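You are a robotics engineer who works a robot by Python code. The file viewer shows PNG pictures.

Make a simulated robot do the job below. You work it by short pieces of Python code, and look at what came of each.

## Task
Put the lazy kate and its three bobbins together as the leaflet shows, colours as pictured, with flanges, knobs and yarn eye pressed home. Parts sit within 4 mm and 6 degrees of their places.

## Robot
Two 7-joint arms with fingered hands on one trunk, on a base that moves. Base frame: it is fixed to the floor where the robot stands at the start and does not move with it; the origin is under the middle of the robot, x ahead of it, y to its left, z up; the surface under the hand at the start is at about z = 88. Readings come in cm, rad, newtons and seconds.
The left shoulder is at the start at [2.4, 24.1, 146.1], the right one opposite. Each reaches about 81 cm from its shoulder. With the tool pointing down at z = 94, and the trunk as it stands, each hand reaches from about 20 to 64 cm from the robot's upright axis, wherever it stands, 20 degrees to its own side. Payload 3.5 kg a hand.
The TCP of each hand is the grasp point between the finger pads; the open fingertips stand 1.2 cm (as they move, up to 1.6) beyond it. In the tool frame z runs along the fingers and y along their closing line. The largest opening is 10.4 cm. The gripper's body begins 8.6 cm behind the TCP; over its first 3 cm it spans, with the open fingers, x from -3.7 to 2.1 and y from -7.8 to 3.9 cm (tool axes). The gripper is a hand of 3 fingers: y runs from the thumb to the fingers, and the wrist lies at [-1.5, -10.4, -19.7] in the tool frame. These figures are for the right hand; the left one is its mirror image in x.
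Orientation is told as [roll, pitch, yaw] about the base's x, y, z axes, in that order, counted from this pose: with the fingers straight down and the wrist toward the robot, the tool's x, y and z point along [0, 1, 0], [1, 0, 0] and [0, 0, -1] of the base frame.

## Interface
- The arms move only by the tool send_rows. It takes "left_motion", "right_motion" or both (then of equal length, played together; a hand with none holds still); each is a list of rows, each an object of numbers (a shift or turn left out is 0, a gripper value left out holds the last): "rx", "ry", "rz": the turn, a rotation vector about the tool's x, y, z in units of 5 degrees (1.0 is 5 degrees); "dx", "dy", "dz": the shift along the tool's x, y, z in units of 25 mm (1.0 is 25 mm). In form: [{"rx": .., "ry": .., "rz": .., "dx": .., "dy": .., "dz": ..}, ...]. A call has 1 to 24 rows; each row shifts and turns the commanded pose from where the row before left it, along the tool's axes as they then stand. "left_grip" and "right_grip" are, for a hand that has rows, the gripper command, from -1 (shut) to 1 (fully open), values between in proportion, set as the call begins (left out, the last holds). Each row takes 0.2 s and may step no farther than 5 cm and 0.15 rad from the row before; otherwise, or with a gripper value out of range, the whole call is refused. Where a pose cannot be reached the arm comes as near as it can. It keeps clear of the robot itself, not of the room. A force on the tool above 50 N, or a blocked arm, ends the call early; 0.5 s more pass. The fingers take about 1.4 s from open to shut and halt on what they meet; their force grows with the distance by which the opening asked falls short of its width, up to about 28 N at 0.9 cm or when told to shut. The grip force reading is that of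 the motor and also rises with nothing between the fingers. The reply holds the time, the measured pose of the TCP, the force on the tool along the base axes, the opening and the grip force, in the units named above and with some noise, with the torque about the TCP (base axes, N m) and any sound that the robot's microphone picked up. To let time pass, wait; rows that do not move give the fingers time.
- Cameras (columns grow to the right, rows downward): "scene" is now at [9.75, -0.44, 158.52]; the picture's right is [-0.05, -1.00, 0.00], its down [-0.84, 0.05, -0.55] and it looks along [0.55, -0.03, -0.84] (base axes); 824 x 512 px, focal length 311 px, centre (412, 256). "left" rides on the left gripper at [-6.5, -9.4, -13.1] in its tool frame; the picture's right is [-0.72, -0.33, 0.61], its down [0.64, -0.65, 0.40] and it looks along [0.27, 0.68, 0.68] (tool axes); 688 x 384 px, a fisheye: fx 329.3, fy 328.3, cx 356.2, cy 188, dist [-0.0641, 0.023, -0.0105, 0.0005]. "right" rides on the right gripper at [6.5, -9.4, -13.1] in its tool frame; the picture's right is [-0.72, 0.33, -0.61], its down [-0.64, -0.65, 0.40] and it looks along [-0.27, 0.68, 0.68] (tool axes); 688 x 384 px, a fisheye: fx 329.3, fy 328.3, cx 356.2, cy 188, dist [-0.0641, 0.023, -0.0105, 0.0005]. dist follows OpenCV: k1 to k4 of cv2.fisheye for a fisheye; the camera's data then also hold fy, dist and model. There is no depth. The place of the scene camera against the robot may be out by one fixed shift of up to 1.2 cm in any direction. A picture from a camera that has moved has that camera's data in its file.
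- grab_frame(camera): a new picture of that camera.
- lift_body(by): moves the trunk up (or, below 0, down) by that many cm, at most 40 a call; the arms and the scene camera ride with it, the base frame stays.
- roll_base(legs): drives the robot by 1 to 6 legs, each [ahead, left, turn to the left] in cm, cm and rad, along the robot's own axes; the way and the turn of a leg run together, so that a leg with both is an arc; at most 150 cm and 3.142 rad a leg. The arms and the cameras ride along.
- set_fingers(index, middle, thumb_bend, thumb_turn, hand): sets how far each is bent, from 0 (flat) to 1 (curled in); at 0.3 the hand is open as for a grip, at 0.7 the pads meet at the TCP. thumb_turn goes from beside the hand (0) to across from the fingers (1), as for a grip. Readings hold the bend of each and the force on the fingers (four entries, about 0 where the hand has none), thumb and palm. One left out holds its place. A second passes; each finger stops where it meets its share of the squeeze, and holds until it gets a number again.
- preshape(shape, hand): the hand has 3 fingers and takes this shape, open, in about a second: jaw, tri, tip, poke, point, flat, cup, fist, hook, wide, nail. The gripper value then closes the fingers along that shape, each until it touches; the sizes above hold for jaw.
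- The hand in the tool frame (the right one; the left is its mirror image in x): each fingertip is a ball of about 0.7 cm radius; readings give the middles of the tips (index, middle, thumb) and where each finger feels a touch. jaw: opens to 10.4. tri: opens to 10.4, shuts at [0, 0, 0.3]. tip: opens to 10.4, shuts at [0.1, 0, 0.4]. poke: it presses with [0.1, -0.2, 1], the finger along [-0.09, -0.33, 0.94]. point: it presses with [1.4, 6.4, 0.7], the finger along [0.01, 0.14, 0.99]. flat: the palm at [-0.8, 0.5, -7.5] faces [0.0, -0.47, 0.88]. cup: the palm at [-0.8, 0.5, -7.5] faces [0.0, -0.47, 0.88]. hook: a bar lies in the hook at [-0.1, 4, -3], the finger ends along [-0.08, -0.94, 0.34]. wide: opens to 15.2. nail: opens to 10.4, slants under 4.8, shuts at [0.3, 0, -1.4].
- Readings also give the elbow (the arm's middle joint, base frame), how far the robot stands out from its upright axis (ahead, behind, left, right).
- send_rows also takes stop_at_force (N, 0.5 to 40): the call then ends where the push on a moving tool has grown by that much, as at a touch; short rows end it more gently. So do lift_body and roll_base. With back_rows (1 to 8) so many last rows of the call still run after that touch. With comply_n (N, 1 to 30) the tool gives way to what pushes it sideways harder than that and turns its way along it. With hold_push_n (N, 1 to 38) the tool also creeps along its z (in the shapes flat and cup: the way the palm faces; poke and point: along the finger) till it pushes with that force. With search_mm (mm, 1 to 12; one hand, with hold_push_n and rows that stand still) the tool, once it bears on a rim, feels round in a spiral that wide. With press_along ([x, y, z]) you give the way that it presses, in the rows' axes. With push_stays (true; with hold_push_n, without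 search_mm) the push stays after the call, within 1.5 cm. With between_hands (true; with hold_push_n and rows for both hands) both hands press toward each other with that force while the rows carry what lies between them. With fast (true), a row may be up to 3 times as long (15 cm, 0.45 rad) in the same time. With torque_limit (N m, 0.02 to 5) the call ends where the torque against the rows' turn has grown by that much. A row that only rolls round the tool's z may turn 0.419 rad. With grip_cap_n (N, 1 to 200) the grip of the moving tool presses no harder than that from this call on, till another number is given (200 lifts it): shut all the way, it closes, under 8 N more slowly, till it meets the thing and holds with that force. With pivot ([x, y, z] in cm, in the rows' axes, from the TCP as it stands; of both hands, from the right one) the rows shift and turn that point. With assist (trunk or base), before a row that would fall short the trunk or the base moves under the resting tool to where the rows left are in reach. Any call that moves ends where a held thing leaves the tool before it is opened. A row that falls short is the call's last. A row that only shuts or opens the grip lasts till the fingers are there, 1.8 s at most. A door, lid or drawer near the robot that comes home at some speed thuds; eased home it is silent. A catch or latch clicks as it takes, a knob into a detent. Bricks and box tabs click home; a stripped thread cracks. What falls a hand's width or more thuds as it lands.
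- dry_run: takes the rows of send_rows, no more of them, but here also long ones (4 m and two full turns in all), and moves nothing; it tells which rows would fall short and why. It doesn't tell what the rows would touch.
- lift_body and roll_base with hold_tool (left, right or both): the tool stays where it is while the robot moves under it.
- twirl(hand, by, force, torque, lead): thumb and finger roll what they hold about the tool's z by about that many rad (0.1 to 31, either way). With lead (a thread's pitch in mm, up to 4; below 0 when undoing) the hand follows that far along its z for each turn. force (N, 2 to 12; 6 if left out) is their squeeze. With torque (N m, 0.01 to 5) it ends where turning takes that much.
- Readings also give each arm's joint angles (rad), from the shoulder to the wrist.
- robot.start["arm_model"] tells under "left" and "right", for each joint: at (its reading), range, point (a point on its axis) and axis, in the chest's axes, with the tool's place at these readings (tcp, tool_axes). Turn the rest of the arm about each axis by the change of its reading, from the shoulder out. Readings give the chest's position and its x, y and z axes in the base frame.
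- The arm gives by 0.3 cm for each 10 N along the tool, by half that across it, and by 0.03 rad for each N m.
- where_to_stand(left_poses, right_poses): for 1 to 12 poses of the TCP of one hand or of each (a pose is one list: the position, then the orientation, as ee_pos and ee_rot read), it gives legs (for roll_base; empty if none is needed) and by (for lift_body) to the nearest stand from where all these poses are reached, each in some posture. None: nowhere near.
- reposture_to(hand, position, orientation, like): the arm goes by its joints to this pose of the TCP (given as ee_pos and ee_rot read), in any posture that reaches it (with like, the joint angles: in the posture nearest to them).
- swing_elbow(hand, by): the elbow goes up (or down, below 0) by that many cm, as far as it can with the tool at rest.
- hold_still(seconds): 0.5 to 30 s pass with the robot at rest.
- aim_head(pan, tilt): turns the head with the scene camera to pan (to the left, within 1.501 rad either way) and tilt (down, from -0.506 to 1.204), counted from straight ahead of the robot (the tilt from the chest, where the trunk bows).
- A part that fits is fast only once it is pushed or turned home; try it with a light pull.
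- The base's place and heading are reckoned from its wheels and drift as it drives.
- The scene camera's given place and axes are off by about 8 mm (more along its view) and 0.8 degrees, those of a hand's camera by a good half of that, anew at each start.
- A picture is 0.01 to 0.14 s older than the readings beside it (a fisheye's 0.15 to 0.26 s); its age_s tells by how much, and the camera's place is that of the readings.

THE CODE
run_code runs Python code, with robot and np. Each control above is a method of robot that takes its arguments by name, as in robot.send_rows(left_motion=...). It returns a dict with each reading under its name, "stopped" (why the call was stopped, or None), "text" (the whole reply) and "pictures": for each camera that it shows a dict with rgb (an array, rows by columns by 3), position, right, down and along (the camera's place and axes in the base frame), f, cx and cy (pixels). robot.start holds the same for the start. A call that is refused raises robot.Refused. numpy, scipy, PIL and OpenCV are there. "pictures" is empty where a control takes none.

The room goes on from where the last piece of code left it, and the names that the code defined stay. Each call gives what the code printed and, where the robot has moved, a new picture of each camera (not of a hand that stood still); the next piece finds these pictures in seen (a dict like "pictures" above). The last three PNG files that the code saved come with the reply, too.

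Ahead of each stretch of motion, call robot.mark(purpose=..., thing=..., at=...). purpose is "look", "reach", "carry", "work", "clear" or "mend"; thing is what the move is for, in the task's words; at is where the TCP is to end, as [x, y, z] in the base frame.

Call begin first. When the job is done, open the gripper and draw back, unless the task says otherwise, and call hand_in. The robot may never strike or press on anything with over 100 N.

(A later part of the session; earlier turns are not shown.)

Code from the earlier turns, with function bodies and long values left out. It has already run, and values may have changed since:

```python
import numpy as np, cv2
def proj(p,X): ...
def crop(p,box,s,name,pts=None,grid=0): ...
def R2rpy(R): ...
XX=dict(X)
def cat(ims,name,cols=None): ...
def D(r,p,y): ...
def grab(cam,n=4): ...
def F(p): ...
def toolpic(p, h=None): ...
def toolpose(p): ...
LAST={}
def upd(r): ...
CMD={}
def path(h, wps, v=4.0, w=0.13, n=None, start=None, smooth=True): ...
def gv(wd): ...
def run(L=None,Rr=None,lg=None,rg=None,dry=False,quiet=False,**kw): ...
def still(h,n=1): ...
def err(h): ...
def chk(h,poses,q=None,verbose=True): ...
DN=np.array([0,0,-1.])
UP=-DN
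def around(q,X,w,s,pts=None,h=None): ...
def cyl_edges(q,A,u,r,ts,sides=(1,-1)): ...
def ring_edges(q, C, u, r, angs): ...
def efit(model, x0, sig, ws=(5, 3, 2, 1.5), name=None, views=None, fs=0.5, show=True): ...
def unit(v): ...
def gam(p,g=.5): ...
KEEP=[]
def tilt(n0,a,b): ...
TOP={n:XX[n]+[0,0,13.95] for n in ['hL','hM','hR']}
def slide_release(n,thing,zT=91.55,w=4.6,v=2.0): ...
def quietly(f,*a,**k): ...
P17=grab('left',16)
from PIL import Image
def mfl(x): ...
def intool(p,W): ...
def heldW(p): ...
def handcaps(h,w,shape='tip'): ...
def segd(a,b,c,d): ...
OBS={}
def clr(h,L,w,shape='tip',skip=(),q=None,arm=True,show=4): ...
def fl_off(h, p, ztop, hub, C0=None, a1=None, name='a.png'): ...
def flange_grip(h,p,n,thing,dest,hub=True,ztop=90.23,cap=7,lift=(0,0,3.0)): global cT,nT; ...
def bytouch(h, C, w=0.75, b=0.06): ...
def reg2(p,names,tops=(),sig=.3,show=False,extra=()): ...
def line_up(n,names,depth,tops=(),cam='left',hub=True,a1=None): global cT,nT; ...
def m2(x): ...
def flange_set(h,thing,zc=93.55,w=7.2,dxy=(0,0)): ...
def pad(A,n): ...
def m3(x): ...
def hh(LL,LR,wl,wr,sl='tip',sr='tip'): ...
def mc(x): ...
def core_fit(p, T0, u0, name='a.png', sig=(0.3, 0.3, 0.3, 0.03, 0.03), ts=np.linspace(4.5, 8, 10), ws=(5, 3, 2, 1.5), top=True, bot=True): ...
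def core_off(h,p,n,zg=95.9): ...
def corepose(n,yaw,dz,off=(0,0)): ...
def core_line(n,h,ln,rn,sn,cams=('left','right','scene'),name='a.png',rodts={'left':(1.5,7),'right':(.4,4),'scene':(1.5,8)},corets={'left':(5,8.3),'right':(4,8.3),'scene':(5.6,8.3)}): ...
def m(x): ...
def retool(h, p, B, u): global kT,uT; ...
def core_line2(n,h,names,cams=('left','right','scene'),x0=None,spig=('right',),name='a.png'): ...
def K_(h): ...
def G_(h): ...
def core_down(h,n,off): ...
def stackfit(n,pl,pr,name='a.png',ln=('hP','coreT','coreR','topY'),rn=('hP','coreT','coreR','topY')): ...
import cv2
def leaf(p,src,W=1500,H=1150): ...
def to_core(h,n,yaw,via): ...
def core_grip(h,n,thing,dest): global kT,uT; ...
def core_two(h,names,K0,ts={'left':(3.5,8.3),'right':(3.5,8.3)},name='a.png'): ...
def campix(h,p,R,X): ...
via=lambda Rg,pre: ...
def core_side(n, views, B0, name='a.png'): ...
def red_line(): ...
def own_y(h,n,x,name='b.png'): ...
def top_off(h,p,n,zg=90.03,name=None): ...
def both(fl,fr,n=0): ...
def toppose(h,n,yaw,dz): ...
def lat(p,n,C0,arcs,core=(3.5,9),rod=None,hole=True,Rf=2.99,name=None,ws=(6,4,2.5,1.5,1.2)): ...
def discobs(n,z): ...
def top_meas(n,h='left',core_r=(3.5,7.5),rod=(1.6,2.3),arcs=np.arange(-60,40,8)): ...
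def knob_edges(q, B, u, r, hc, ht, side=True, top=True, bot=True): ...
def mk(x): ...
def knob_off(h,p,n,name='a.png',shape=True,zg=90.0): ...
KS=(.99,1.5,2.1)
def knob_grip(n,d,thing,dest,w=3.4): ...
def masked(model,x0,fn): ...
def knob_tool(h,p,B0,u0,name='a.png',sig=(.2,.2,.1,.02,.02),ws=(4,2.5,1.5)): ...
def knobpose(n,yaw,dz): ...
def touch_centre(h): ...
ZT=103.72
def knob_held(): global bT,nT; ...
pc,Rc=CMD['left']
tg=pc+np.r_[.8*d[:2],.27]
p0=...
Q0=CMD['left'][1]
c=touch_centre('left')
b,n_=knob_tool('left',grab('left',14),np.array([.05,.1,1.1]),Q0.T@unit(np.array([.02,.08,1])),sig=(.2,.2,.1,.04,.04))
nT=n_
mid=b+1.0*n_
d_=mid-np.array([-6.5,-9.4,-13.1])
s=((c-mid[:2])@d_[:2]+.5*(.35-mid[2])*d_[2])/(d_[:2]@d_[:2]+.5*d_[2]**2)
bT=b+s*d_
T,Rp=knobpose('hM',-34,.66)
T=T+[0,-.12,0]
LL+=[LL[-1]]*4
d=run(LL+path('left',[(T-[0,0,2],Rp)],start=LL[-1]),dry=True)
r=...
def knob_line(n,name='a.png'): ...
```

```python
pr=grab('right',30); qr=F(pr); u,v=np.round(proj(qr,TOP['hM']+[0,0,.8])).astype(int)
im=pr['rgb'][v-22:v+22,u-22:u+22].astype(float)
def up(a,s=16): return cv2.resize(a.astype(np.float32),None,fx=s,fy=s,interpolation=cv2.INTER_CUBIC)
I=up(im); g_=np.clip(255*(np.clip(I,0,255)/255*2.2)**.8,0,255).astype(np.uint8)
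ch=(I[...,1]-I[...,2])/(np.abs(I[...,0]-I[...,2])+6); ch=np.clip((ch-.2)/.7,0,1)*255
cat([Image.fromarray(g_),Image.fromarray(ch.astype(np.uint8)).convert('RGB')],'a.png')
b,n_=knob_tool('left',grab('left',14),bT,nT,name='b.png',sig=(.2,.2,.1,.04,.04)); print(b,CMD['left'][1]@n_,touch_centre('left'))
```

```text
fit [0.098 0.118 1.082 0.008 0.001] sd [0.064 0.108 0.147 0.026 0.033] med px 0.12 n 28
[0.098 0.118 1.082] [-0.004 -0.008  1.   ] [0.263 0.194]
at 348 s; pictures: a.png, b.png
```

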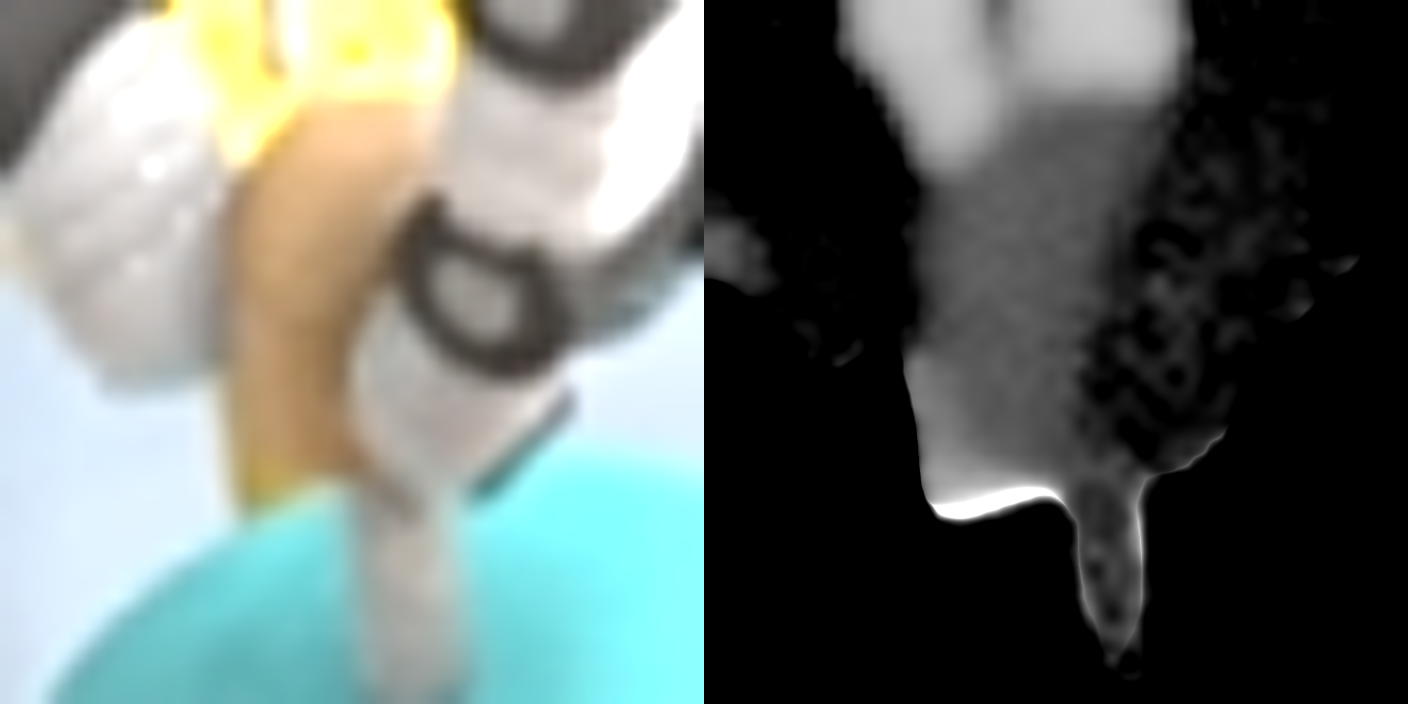

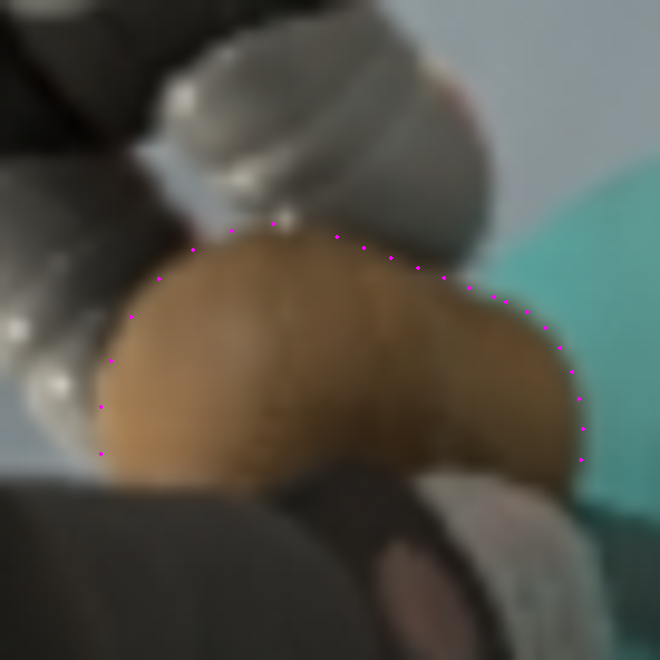

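```python
pc,Rc=CMD['left']; p1=pc+[-.06,.29,-.25]
r=run([(p1,Rc)]*4,quiet=True); print(err('left'))
o1,dx=knob_line('hM')
def knob_press(n,o1,thing):
    pc,Rc=CMD['left']; p1=pc+[-.8*o1[0],-.8*o1[1],-.1]
    robot.mark(purpose='work',thing=thing,at=list(pc-[0,0,o1[2]+1.05]))
    r=run([(p1,Rc)]+path('left',[(p1-[0,0,o1[2]+1.7],Rc)],v=.33,start=(p1,Rc)),stop_at_force=3.0)
    pt,Rt=toolpose(grab('left',1)); print(pt+Rt@bT-TOP[n])
    around(gam(F(grab('right',10)),.7),TOP[n],30,12).save('a.png'); crop(gam(grab('left',10),.8),(300,190,450,320),5,'b.png')
if np.linalg.norm(o1[:2])<.17: knob_press('hM',o1,'second knob')
```

```text
(array([-0.01 , -0.357, -0.058]), array([-0.1 ,  0.3 ,  0.08]))
fit [-0.07  -0.244 -0.097  0.    -0.047] sd [0.03  0.009 0.047 0.02  0.028] med px 0.14 n 45
own view [-0.007  0.102  0.447]
fit [-0.074  0.186 -0.126 -0.016] sd [0.031 0.032 0.037 0.039] med px 0.31 n 27
side view x -0.13548198622895372 tilt 0.015536141457619489
t 351.2 stopped stopped in row 8 (left hand): the force on the tool changed by as much as was asked; the commanded pose now lies on the row's line, as far along as the tool got
 left pos [52.36, -20.25, 105.67] rpy [  5.1   0.1 -33.9] F [0.5, 0.1, 0.8] T [-0.02, 0.0, 0.0] w 1.27 gf 9.6 ff [4.9, 4.2, 0.1, 0.0, 7.8, 0.0]
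 left_touch: [[-0.42, 0.9, 0.28], [0.92, 0.86, 0.42], [0.09, -0.83, 0.2]]
 left joints allow a turn about the tool's z of: [2.269, -1.222]
 heard: snap
 stopped in row 8 (left hand): the force on the tool changed by as much as was asked; the commanded pose now lies on the row's line, as far along as the tool got
[-0.124 -0.155 -1.038]
at 351 s; pictures: scene, left, a.png, b.png
```

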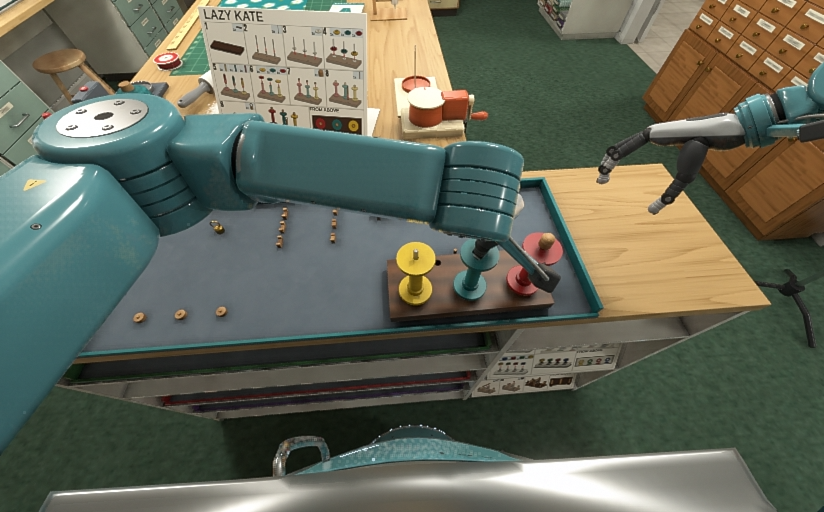

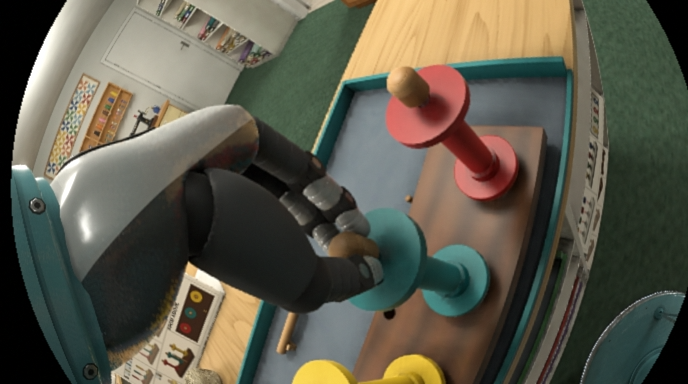

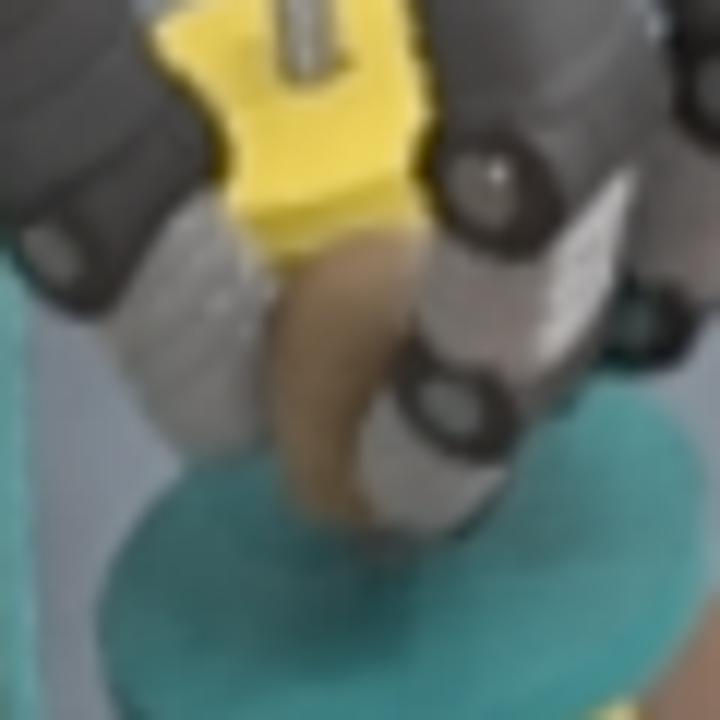

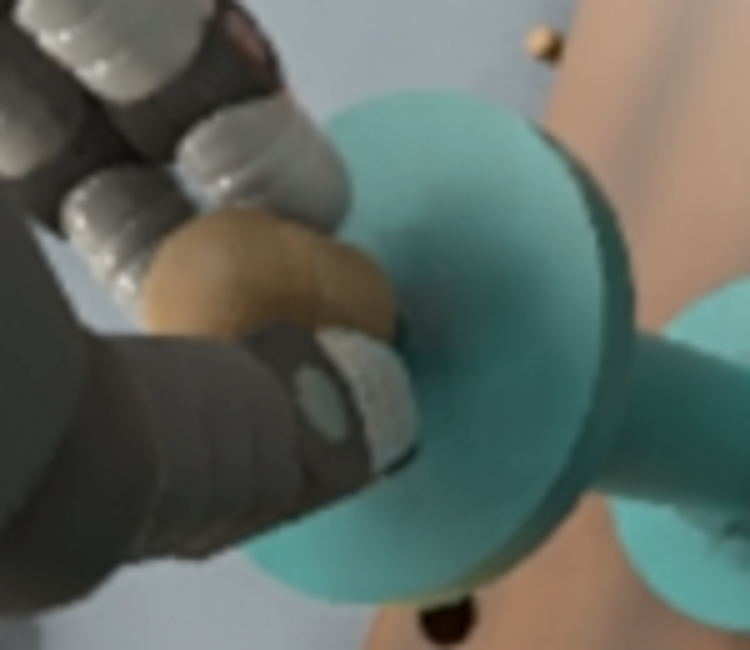

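```python
OBS['kM']=(TOP['hM']-[0,0,.3],TOP['hM']+[0,0,.3],1.0)
sc=[p for p in KEEP if p['cam']=='scene']; good=[]
for i,p in enumerate(sc):
    u,v=np.round(proj(F(p),XX['knob3']+[0,0,.5])).astype(int); c=p['rgb'][v-2:v+3,u-2:u+3].reshape(-1,3).mean(0)
    if c[0]>c[2]+30: good.append(i)
print(good,len(sc))
q=F(sc[good[-1]])
xk=efit(lambda x:knob_edges(q,np.r_[x[0],x[1],88.67],UP,*KS),XX['knob3'][:2],[.3,.3],ws=(3,2,1.5),name=None); XX['knob3']=np.r_[xk,89.87]
def line(a,b,n=14): return np.linspace(a,b,n)
pts_=np.vstack([proj(q,line([56,51.0,z],[76,52.26,z])) for z in(88.67,91.25)])
a=around(gam(q,.7),XX['knob3'],32,12,pts_)
q2=F(P17); b=crop(gam(q2,.7),(240,100,400,384),3,None,np.vstack([proj(q2,line([52,50.75,z],[76,52.26,z],24)) for z in(88.67,91.25)]))
cat([a,b],'a.png')
```

```text
[0, 1, 2, 3, 4, 5, 6, 7, 9, 10, 11, 12, 13, 14, 15, 17, 18, 19, 20, 21, 22] 24
fit [67.113 49.954] sd [0.042 0.05 ] med px 0.14 n 33
at 351 s; pictures: a.png
```

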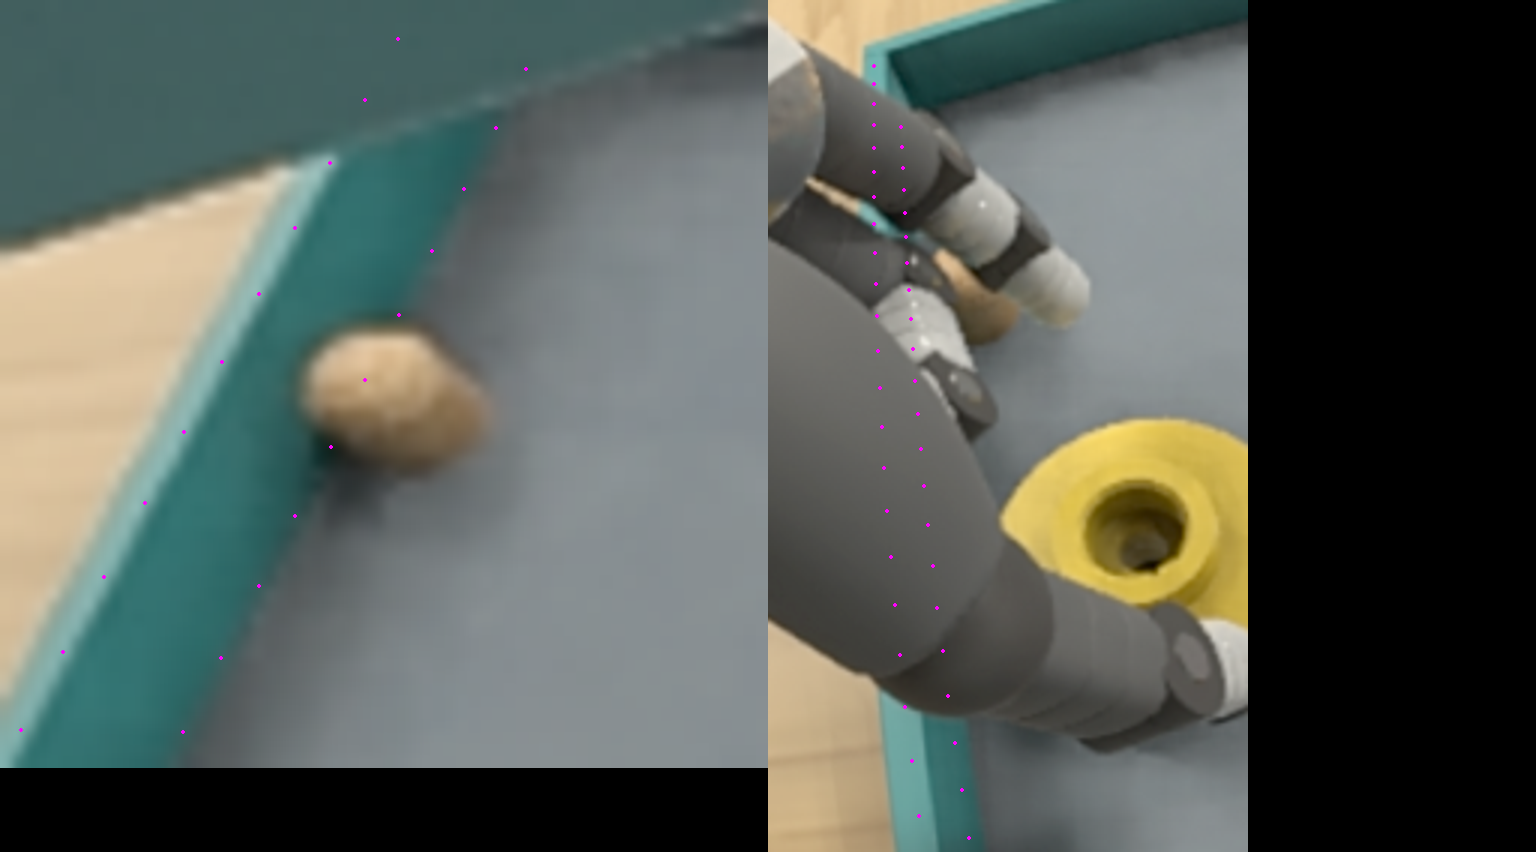

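```python
p0,Q0=CMD['left']; KG=np.array([.02,-.05,0])
OBS['wallL']=(np.array([76.2,52.75,90.6]),np.array([42,50.6,90.6]),.65)
for yl,rl in((4,0),(4,6),(10,6)):
    Rg=D(rl,0,yl); g=np.r_[XX['knob3'][:2],90.05]-Rg@KG; pre=g+[0,0,4.2]
    LL=path('left',[(p0+[0,0,2.8],Q0),(p0+[.8,3.5,4.8],Q0),([56,-2,110],D(2,0,-24)),([65,37,101.5],Rg),(pre+[-.3,-1.4,2.4],Rg),(pre,Rg)],v=4.7); LL+=[LL[-1]]*1
    clr('left',LL[1:]+[(g,Rg)],3.4,'tip',skip=('knob3',)); d,s=quietly(run,LL+[(g,Rg)],dry=True); print(yl,rl,s[:200])
    o,s2=quietly(chk,'left',LL+[(g,Rg)]); print(s2.splitlines()[-1],o)
```

```text
left 19 [((0.7, 'thb2', 18), 'wallL'), ((3.4, 'thb2', 1), 'rodhL'), ((3.5, 'idx2', 0), 'kM'), ((4.4, 'idx2', 0), 'rodhM')]
4 0 dry 20 every row is in reach
left fingertips at the last pose, as now bent (base frame): [[68.2, 49.6, 89.8], [68.1, 51.3, 89.7], [65.6, 50.0, 89.8]]

[67.2 49.9 90. ] [0. 0. 4.] err 0.00 mg 0.57 [ 0.93  0.85 -0.69  0.6   1.39 -0.78 -0.53] elbow [ 33.  37. 117.] (np.float64(5.266981669829746e-14), np.float64(0.3266309285026807))
left 19 [((0.8, 'thb2', 18), 'wallL'), ((3.4, 'thb2', 1), 'rodhL'), ((3.5, 'idx2', 0), 'kM'), ((4.4, 'idx2', 0), 'rodhM')]
4 6 dry 20 every row is in reach
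left fingertips at the last pose, as now bent (base frame): [[68.2, 49.7, 89.8], [68.1, 51.4, 89.8], [65.6, 50.0, 89.8]]

[67.2 49.9 90. ] [6. 0. 4.] err 0.00 mg 0.74 [ 0.91  0.92 -0.85  0.77  1.29 -0.7  -0.32] elbow [ 32.  38. 117.] (np.float64(4.4521679805761635e-14), np.float64(0.32709880641306466))
left 19 [((0.6, 'idx2', 18), 'wallL'), ((3.4, 'thb2', 1), 'rodhL'), ((3.5, 'idx2', 0), 'kM'), ((4.4, 'idx2', 0), 'rodhM')]
10 6 dry 20 every row is in reach
left fingertips at the last pose, as now bent (base frame): [[68.3, 49.8, 89.8], [68.0, 51.5, 89.8], [65.6, 49.9, 89.8]]

[67.2 49.9 90. ] [ 6.  0. 10.] err 0.00 mg 0.79 [ 0.92  0.94 -0.92  0.83  1.19 -0.68 -0.07] elbow [ 32.  38. 117.] (np.float64(4.1122282259028807e-14), np.float64(0.32579267544227264))
at 351 s; pictures: scene
```

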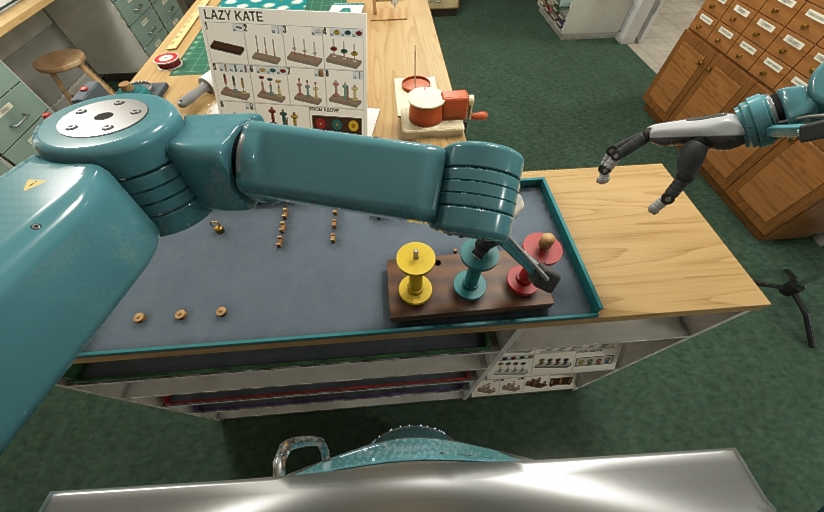

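```python
Rg=D(4,0,4); g=np.r_[XX['knob3'][:2],90.05]-Rg@KG; pre=g+[0,0,4.2]
LL=path('left',[(p0+[0,0,2.8],Q0),(p0+[.8,3.5,4.8],Q0),([56,-2,110],D(2,0,-24)),([65,37,101.5],Rg),(pre+[-.3,-1.4,2.4],Rg),(pre,Rg)],v=4.7)
robot.mark(purpose='clear',thing='second knob',at=list(p0+[.8,3.5,4.8]))
r=run(still('left',1),lg=gv(3.4),quiet=True); print(r.get('left_touch'),r['left_gripper_width'])
robot.mark(purpose='reach',thing='third knob',at=list(g))
r=run(LL); 
r=robot.preshape(shape='tip',hand='left'); upd(r); print(err('left'),r['left_joint angles'],r.get('left_touch'))
P27=grab('left',10); d=knob_off('left',P27,'knob3',shape=False,zg=90.08)
q=F(P27); crop(gam(q,.7),(280,130,480,384),3,'b.png',np.vstack([proj(q,line([60,51.1,z],[74,51.98,z],15)) for z in(88.67,91.25)]))
```

```text
None 3.32
t 356.7 stopped None
 left pos [66.86, 50.23, 94.27] rpy [3.8 0.1 4. ] F [0.1, 0.6, 0.6] T [0.0, 0.01, 0.02] w 3.31 gf 0.0 ff [0.0, 0.0, 0.1, 0.0, 0.0, 0.0]
 left joints allow a turn about the tool's z of: [0.0, 0.0]
(array([-0.36 ,  0.271,  0.091]), array([0.05, 0.2 , 0.05])) [1.251, 1.075, -1.487, 0.887, 1.674, -0.609, -0.243] None
fit [66.876 49.847  1.012  1.5    2.1  ] sd [0.011 0.01  0.007 0.01  0.01 ] med px 0.13 n 37
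knob offset [ 0.124 -0.379 -4.262]
at 358 s; pictures: scene, left, a.png, b.png
```

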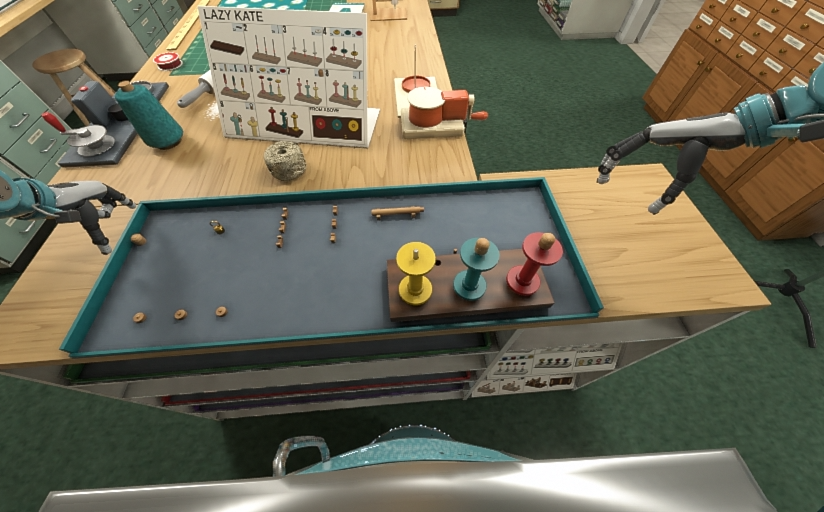

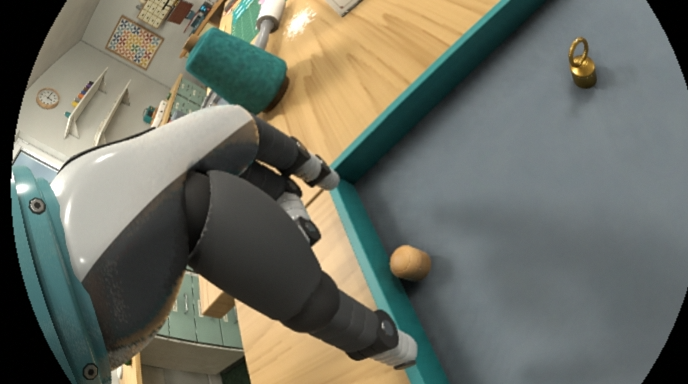

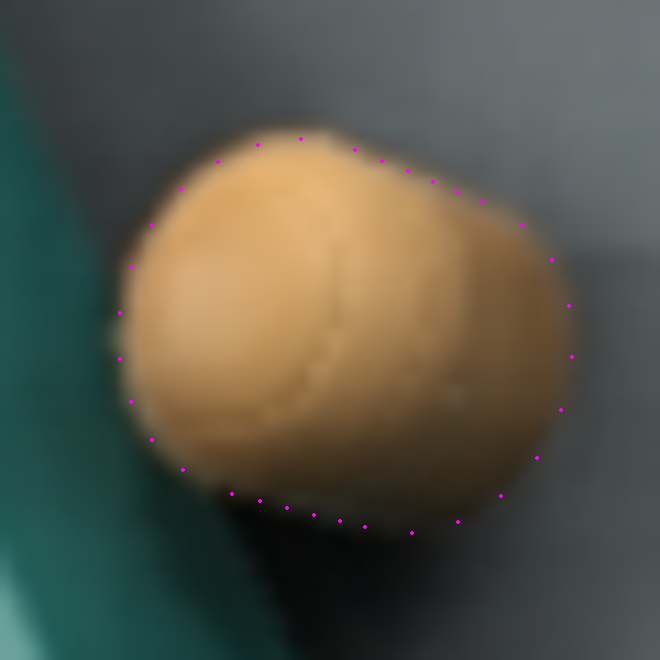

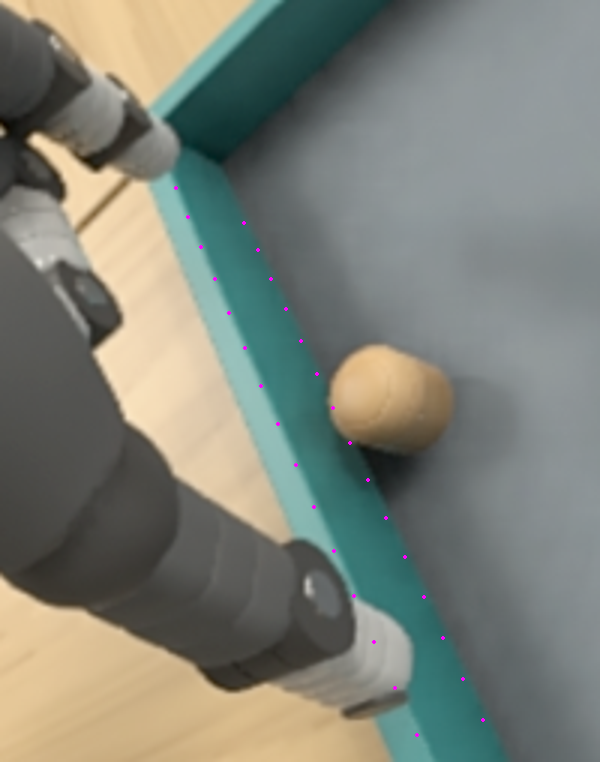

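```python
import inspect
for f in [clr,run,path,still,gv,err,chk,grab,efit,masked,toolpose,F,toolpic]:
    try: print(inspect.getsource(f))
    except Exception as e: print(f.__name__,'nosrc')
print({k:np.round(v,2) for k,v in XX.items()})
p=grab('left',10)
from PIL import Image
Image.fromarray(gam(p,.8)['rgb'] if isinstance(gam(p,.8),dict) else gam(p,.8)).resize((1376,768)).save('c.png')
d=knob_off('left',p,'knob3',zg=90.05) if 'knob3' in XX else None
print(LAST['left_fingertips'],LAST['left_ee_pos'],CMD['left'][0])
```

```text
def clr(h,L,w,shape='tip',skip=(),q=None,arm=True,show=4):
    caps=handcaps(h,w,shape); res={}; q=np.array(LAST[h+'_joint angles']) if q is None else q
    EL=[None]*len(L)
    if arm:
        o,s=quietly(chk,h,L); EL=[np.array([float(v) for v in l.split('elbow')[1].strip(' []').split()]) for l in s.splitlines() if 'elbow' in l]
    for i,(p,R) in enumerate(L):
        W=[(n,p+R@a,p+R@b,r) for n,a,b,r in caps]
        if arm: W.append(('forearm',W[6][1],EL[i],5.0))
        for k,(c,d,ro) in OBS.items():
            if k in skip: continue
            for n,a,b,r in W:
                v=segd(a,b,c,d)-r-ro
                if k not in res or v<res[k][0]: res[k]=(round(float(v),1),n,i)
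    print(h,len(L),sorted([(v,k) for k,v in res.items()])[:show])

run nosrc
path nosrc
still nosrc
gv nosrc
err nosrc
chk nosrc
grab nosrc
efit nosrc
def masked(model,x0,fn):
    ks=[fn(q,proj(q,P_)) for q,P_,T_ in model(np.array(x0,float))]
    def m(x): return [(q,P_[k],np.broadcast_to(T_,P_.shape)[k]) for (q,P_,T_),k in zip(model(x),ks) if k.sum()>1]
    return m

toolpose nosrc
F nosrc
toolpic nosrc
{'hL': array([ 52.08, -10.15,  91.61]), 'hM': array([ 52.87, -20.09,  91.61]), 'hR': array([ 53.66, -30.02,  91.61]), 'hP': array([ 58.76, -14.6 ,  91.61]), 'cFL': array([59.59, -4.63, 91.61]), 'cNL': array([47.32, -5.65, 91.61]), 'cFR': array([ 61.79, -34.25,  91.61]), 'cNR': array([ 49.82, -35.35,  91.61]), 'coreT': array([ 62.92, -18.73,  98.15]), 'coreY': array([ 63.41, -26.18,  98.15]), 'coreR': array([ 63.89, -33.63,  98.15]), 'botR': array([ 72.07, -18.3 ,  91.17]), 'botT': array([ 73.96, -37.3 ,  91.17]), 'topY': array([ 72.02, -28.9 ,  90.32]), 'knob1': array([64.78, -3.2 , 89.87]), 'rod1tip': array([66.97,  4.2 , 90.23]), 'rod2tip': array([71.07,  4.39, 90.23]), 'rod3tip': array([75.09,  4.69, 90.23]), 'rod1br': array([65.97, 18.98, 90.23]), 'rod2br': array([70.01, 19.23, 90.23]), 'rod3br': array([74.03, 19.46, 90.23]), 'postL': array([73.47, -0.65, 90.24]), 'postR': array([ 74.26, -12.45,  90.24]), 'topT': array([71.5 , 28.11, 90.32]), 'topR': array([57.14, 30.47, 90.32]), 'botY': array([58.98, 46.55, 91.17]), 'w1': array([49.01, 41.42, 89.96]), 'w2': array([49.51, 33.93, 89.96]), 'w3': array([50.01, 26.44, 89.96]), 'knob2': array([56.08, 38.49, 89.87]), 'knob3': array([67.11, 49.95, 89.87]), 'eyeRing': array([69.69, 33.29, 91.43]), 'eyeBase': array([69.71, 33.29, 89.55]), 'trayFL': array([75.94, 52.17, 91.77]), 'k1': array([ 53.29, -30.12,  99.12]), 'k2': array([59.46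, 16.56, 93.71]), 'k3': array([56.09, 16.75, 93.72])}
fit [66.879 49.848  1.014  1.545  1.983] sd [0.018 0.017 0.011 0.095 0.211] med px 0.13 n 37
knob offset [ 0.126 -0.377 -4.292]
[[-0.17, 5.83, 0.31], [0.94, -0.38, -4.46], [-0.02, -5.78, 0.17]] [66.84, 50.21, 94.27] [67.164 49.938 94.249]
at 358 s; pictures: c.png, a.png
```

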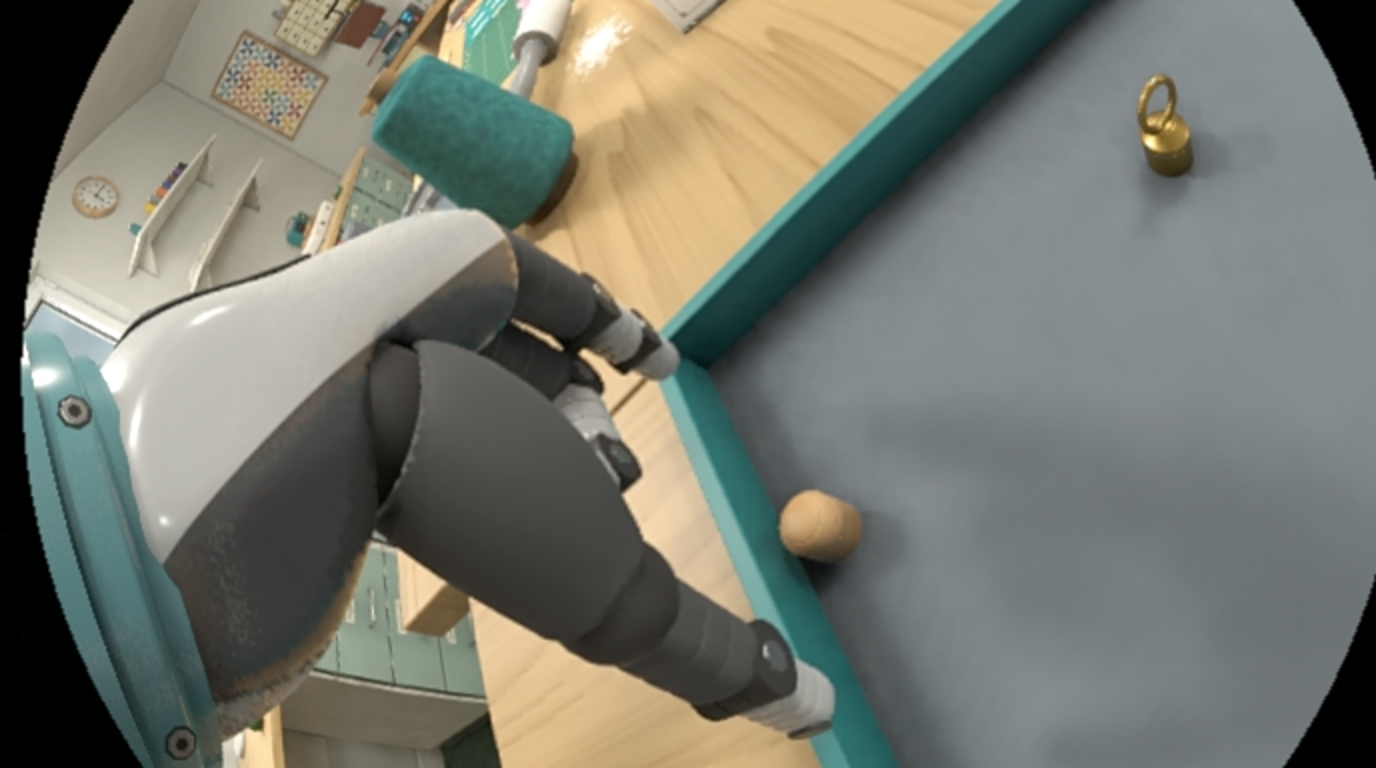

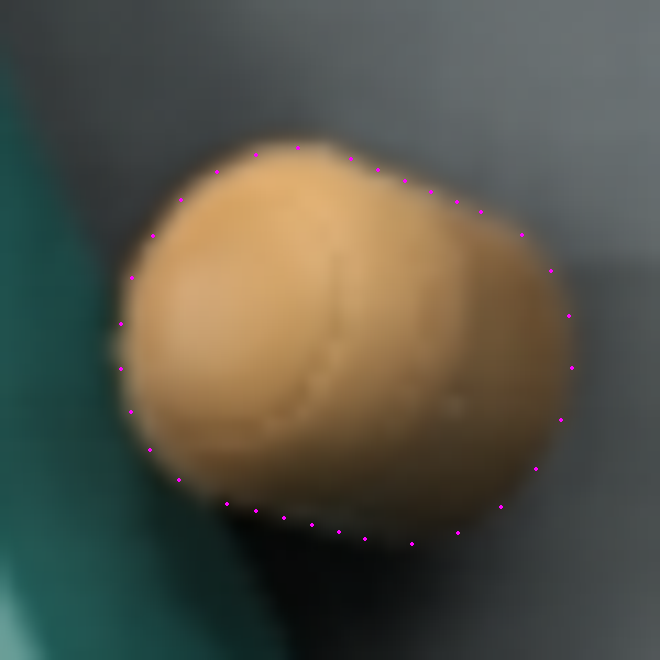

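```python
h='left'; pc,Rc=CMD[h]; XX['knob3'][:2]=[66.88,49.85]
tg=pc+d*[.5,.9,1]
robot.mark(purpose='reach',thing='third knob',at=[66.9,49.85,90.05])
L=path(h,[(tg+[0,0,3.2],Rc),(tg+[0,0,1.8],Rc),(tg,Rc)],v=1.0); L+=[L[-1]]*3
print(len(L))
r=run(L,lg=gv(3.4),quiet=True); print(r['stopped'],r.get('left_touch'),r['left_ee_pos'],r['left_gripper_width'],r['left_fingertips'],r['left_finger forces'])
p=grab(h,8); d=knob_off(h,p,'knob3',shape=False,zg=90.05)
crop(gam(p,.7),(300,195,410,295),7,'b.png')
```

```text
9
None None [67.08, 49.69, 90.05] 3.47 [[0.05, 2.45, 0.43], [0.92, -0.35, -4.66], [-0.01, -2.5, 0.28]] [0.0, 0.1, 0.0, 0.0, 0.0, 0.1]
fit [67.062 49.89   1.022  1.501  2.101] sd [0.012 0.011 0.007 0.01  0.01 ] med px 0.12 n 36
knob offset [ 0.02   0.097 -0.008]
at 360 s; pictures: scene, left, a.png, b.png
```

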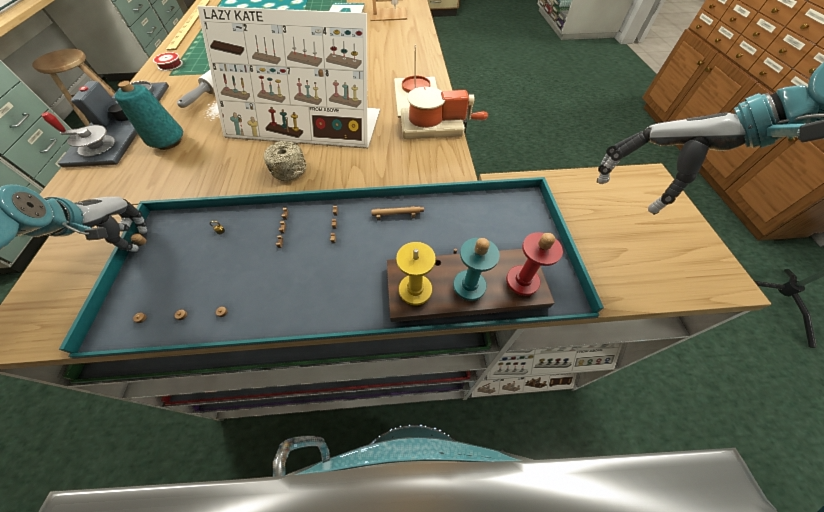

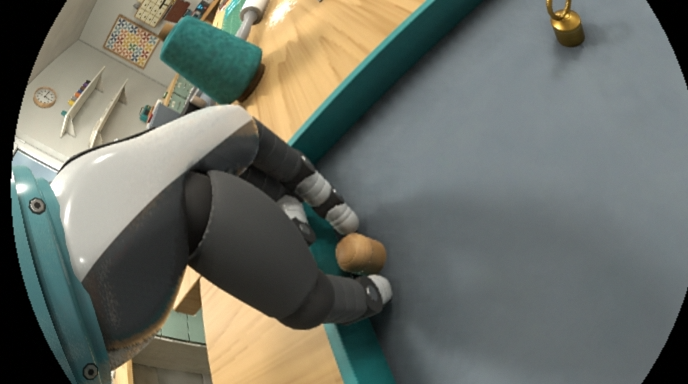

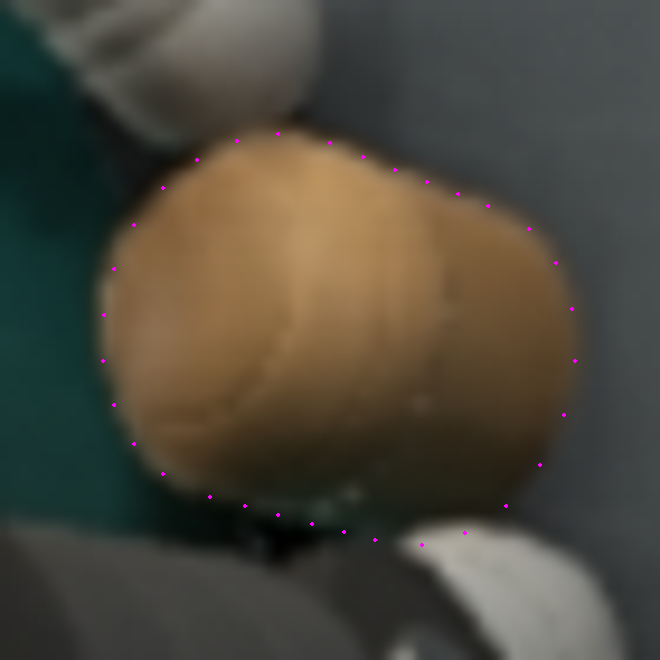

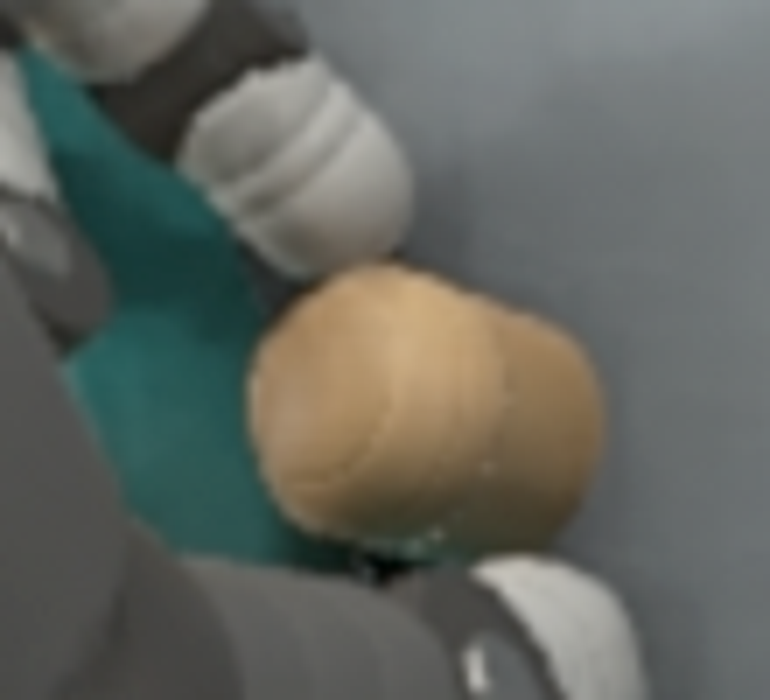

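```python
tg,Rc=CMD['left']
r=run(still(h,2),lg=-1,grip_cap_n=7); print(r['left_fingertips'],r.get('left_touch'),r['left_finger forces'])
T_=[t for t in (r.get('left_touch') or []) if t]
if len(T_)>=2 and r['left_finger forces'][4]>3:
    robot.mark(purpose='carry',thing='third knob',at=list(TOP['hL']))
    L=path(h,[(tg+[0,0,3.0],Rc)],v=1.0); r=run(L+[L[-1]]*2,grip_cap_n=11,quiet=True); print(r['left_fingertips'],r.get('left_touch'),r['left_finger forces'],r['left_gripper_width'])
p=grab(h,10); crop(gam(p,.7),(300,195,410,295),7,'b.png')
```

```text
t 361.6 stopped None
 left pos [67.07, 49.7, 90.06] rpy [4.  0.2 4. ] F [-0.6, -0.3, -0.3] T [0.01, -0.01, 0.01] w 1.63 gf 6.6 ff [6.4, 0.0, 0.0, 0.0, 6.3, 0.0]
 left_mean force: [0.08, 0.04, 0.15]
 left_touch: [[-0.12, 0.91, 0.29], None, [0.01, -1.0, 0.23]]
 right_mean force: [0.16, 0.19, 0.11]
 left joints allow a turn about the tool's z of: [0.0, 0.0]
[[0.01, 1.43, 0.4], [0.86, -0.28, -5.38], [0.03, -1.58, 0.35]] [[-0.12, 0.91, 0.29], None, [0.01, -1.0, 0.23]] [6.4, 0.0, 0.0, 0.0, 6.3, 0.0]
[[0.01, 1.43, 0.4], [0.86, -0.18, -5.93], [0.03, -1.49, 0.31]] [[-0.05, 0.96, 0.27], None, [0.04, -0.99, 0.18]] [9.2, 0.0, 0.1, 0.0, 9.3, 0.0] 1.58
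at 363 s; pictures: scene, left, b.png
```

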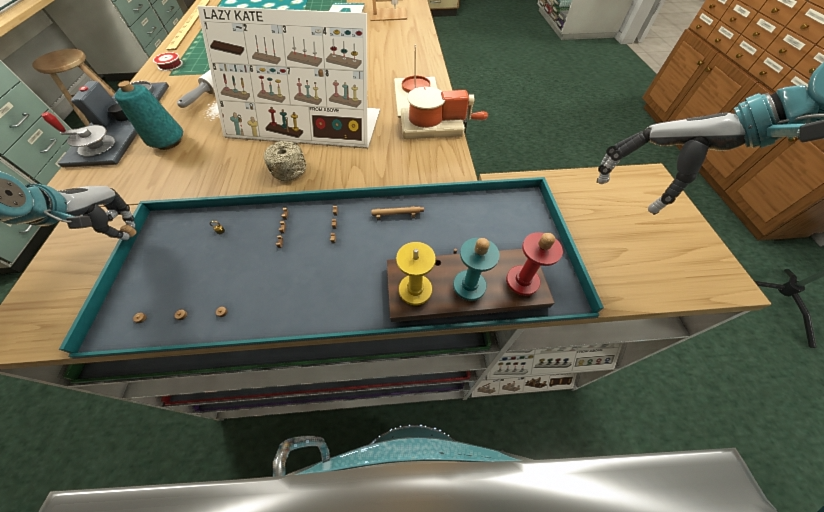

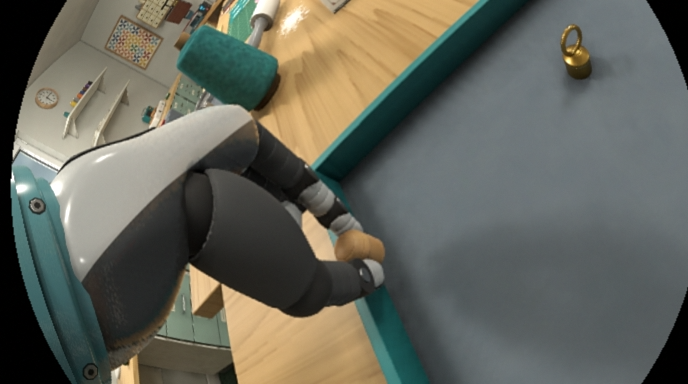

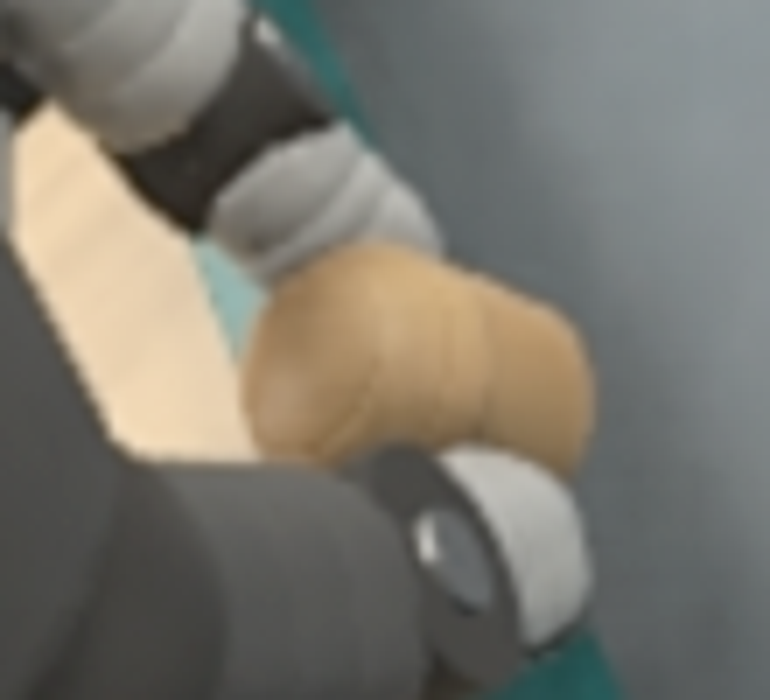

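```python
Q0=CMD['left'][1]; p=grab('left',14); P_k3=p
qt=toolpic(p)
T=np.array([t for t in LAST['left_touch'] if t]); c=T.mean(0); print(c)
def mk(x):
    u=tilt(-np.array([0,0,1.]),x[3],x[4]); B=x[:3]-1.1*u
    return knob_edges(qt,B,u,*KS,side=False,bot=False)+[(qt,*ring_edges(qt,B,u,KS[0],np.linspace(-85,85,18))),(qt,*cyl_edges(qt,B,u,KS[0],np.linspace(.1,1.4,7)))]
for k,(a,b) in enumerate([(0,0),(.2,0),(-.2,0),(0,.2),(0,-.2)]):
    x0=np.r_[c[0],c[1],.3,a,b]
    x=efit(masked(mk,x0,lambda q,uv:(uv[:,1]<258)|(uv[:,0]>381)&(uv[:,1]<262)),x0,[.15,.08,.15,.3,.3],ws=(4,2.5,1.5),name='a.png' if k==0 else None)
    u=tilt(-np.array([0,0,1.]),x[3],x[4]); print('u tool',u,'world',Q0@u,'B',x[:3]-1.1*u)
```

```text
[-0.005 -0.015  0.225]
fit [-0.077 -0.012 -0.028 -0.074  0.011] sd [0.045 0.07  0.085 0.046 0.066] med px 0.12 n 29
u tool [ 0.074  0.011 -0.997] world [0.011 0.005 1.   ] B [-0.158 -0.024  1.069]
fit [-0.072  0.011  0.009 -0.053 -0.008] sd [0.053 0.083 0.097 0.041 0.062] med px 0.14 n 28
u tool [ 0.053 -0.008 -0.999] world [-0.007 -0.017  1.   ] B [-0.131  0.02   1.107]
fit [-0.075  0.001 -0.007 -0.065  0.004] sd [0.045 0.072 0.091 0.047 0.067] med px 0.12 n 29
u tool [ 0.065  0.004 -0.998] world [ 0.004 -0.005  1.   ] B [-0.146 -0.003  1.091]
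fit [-0.079 -0.008 -0.015 -0.065  0.006] sd [0.046 0.072 0.085 0.044 0.067] med px 0.16 n 28
u tool [ 0.065  0.006 -0.998] world [ 0.006 -0.005  1.   ] B [-0.15  -0.014  1.083]
fit [-0.078 -0.005 -0.012 -0.061 -0.006] sd [0.045 0.071 0.09  0.045 0.065] med px 0.14 n 29
u tool [ 0.061 -0.006 -0.998] world [-0.005 -0.009  1.   ] B [-0.145  0.002  1.086]
at 363 s; pictures: a.png
```

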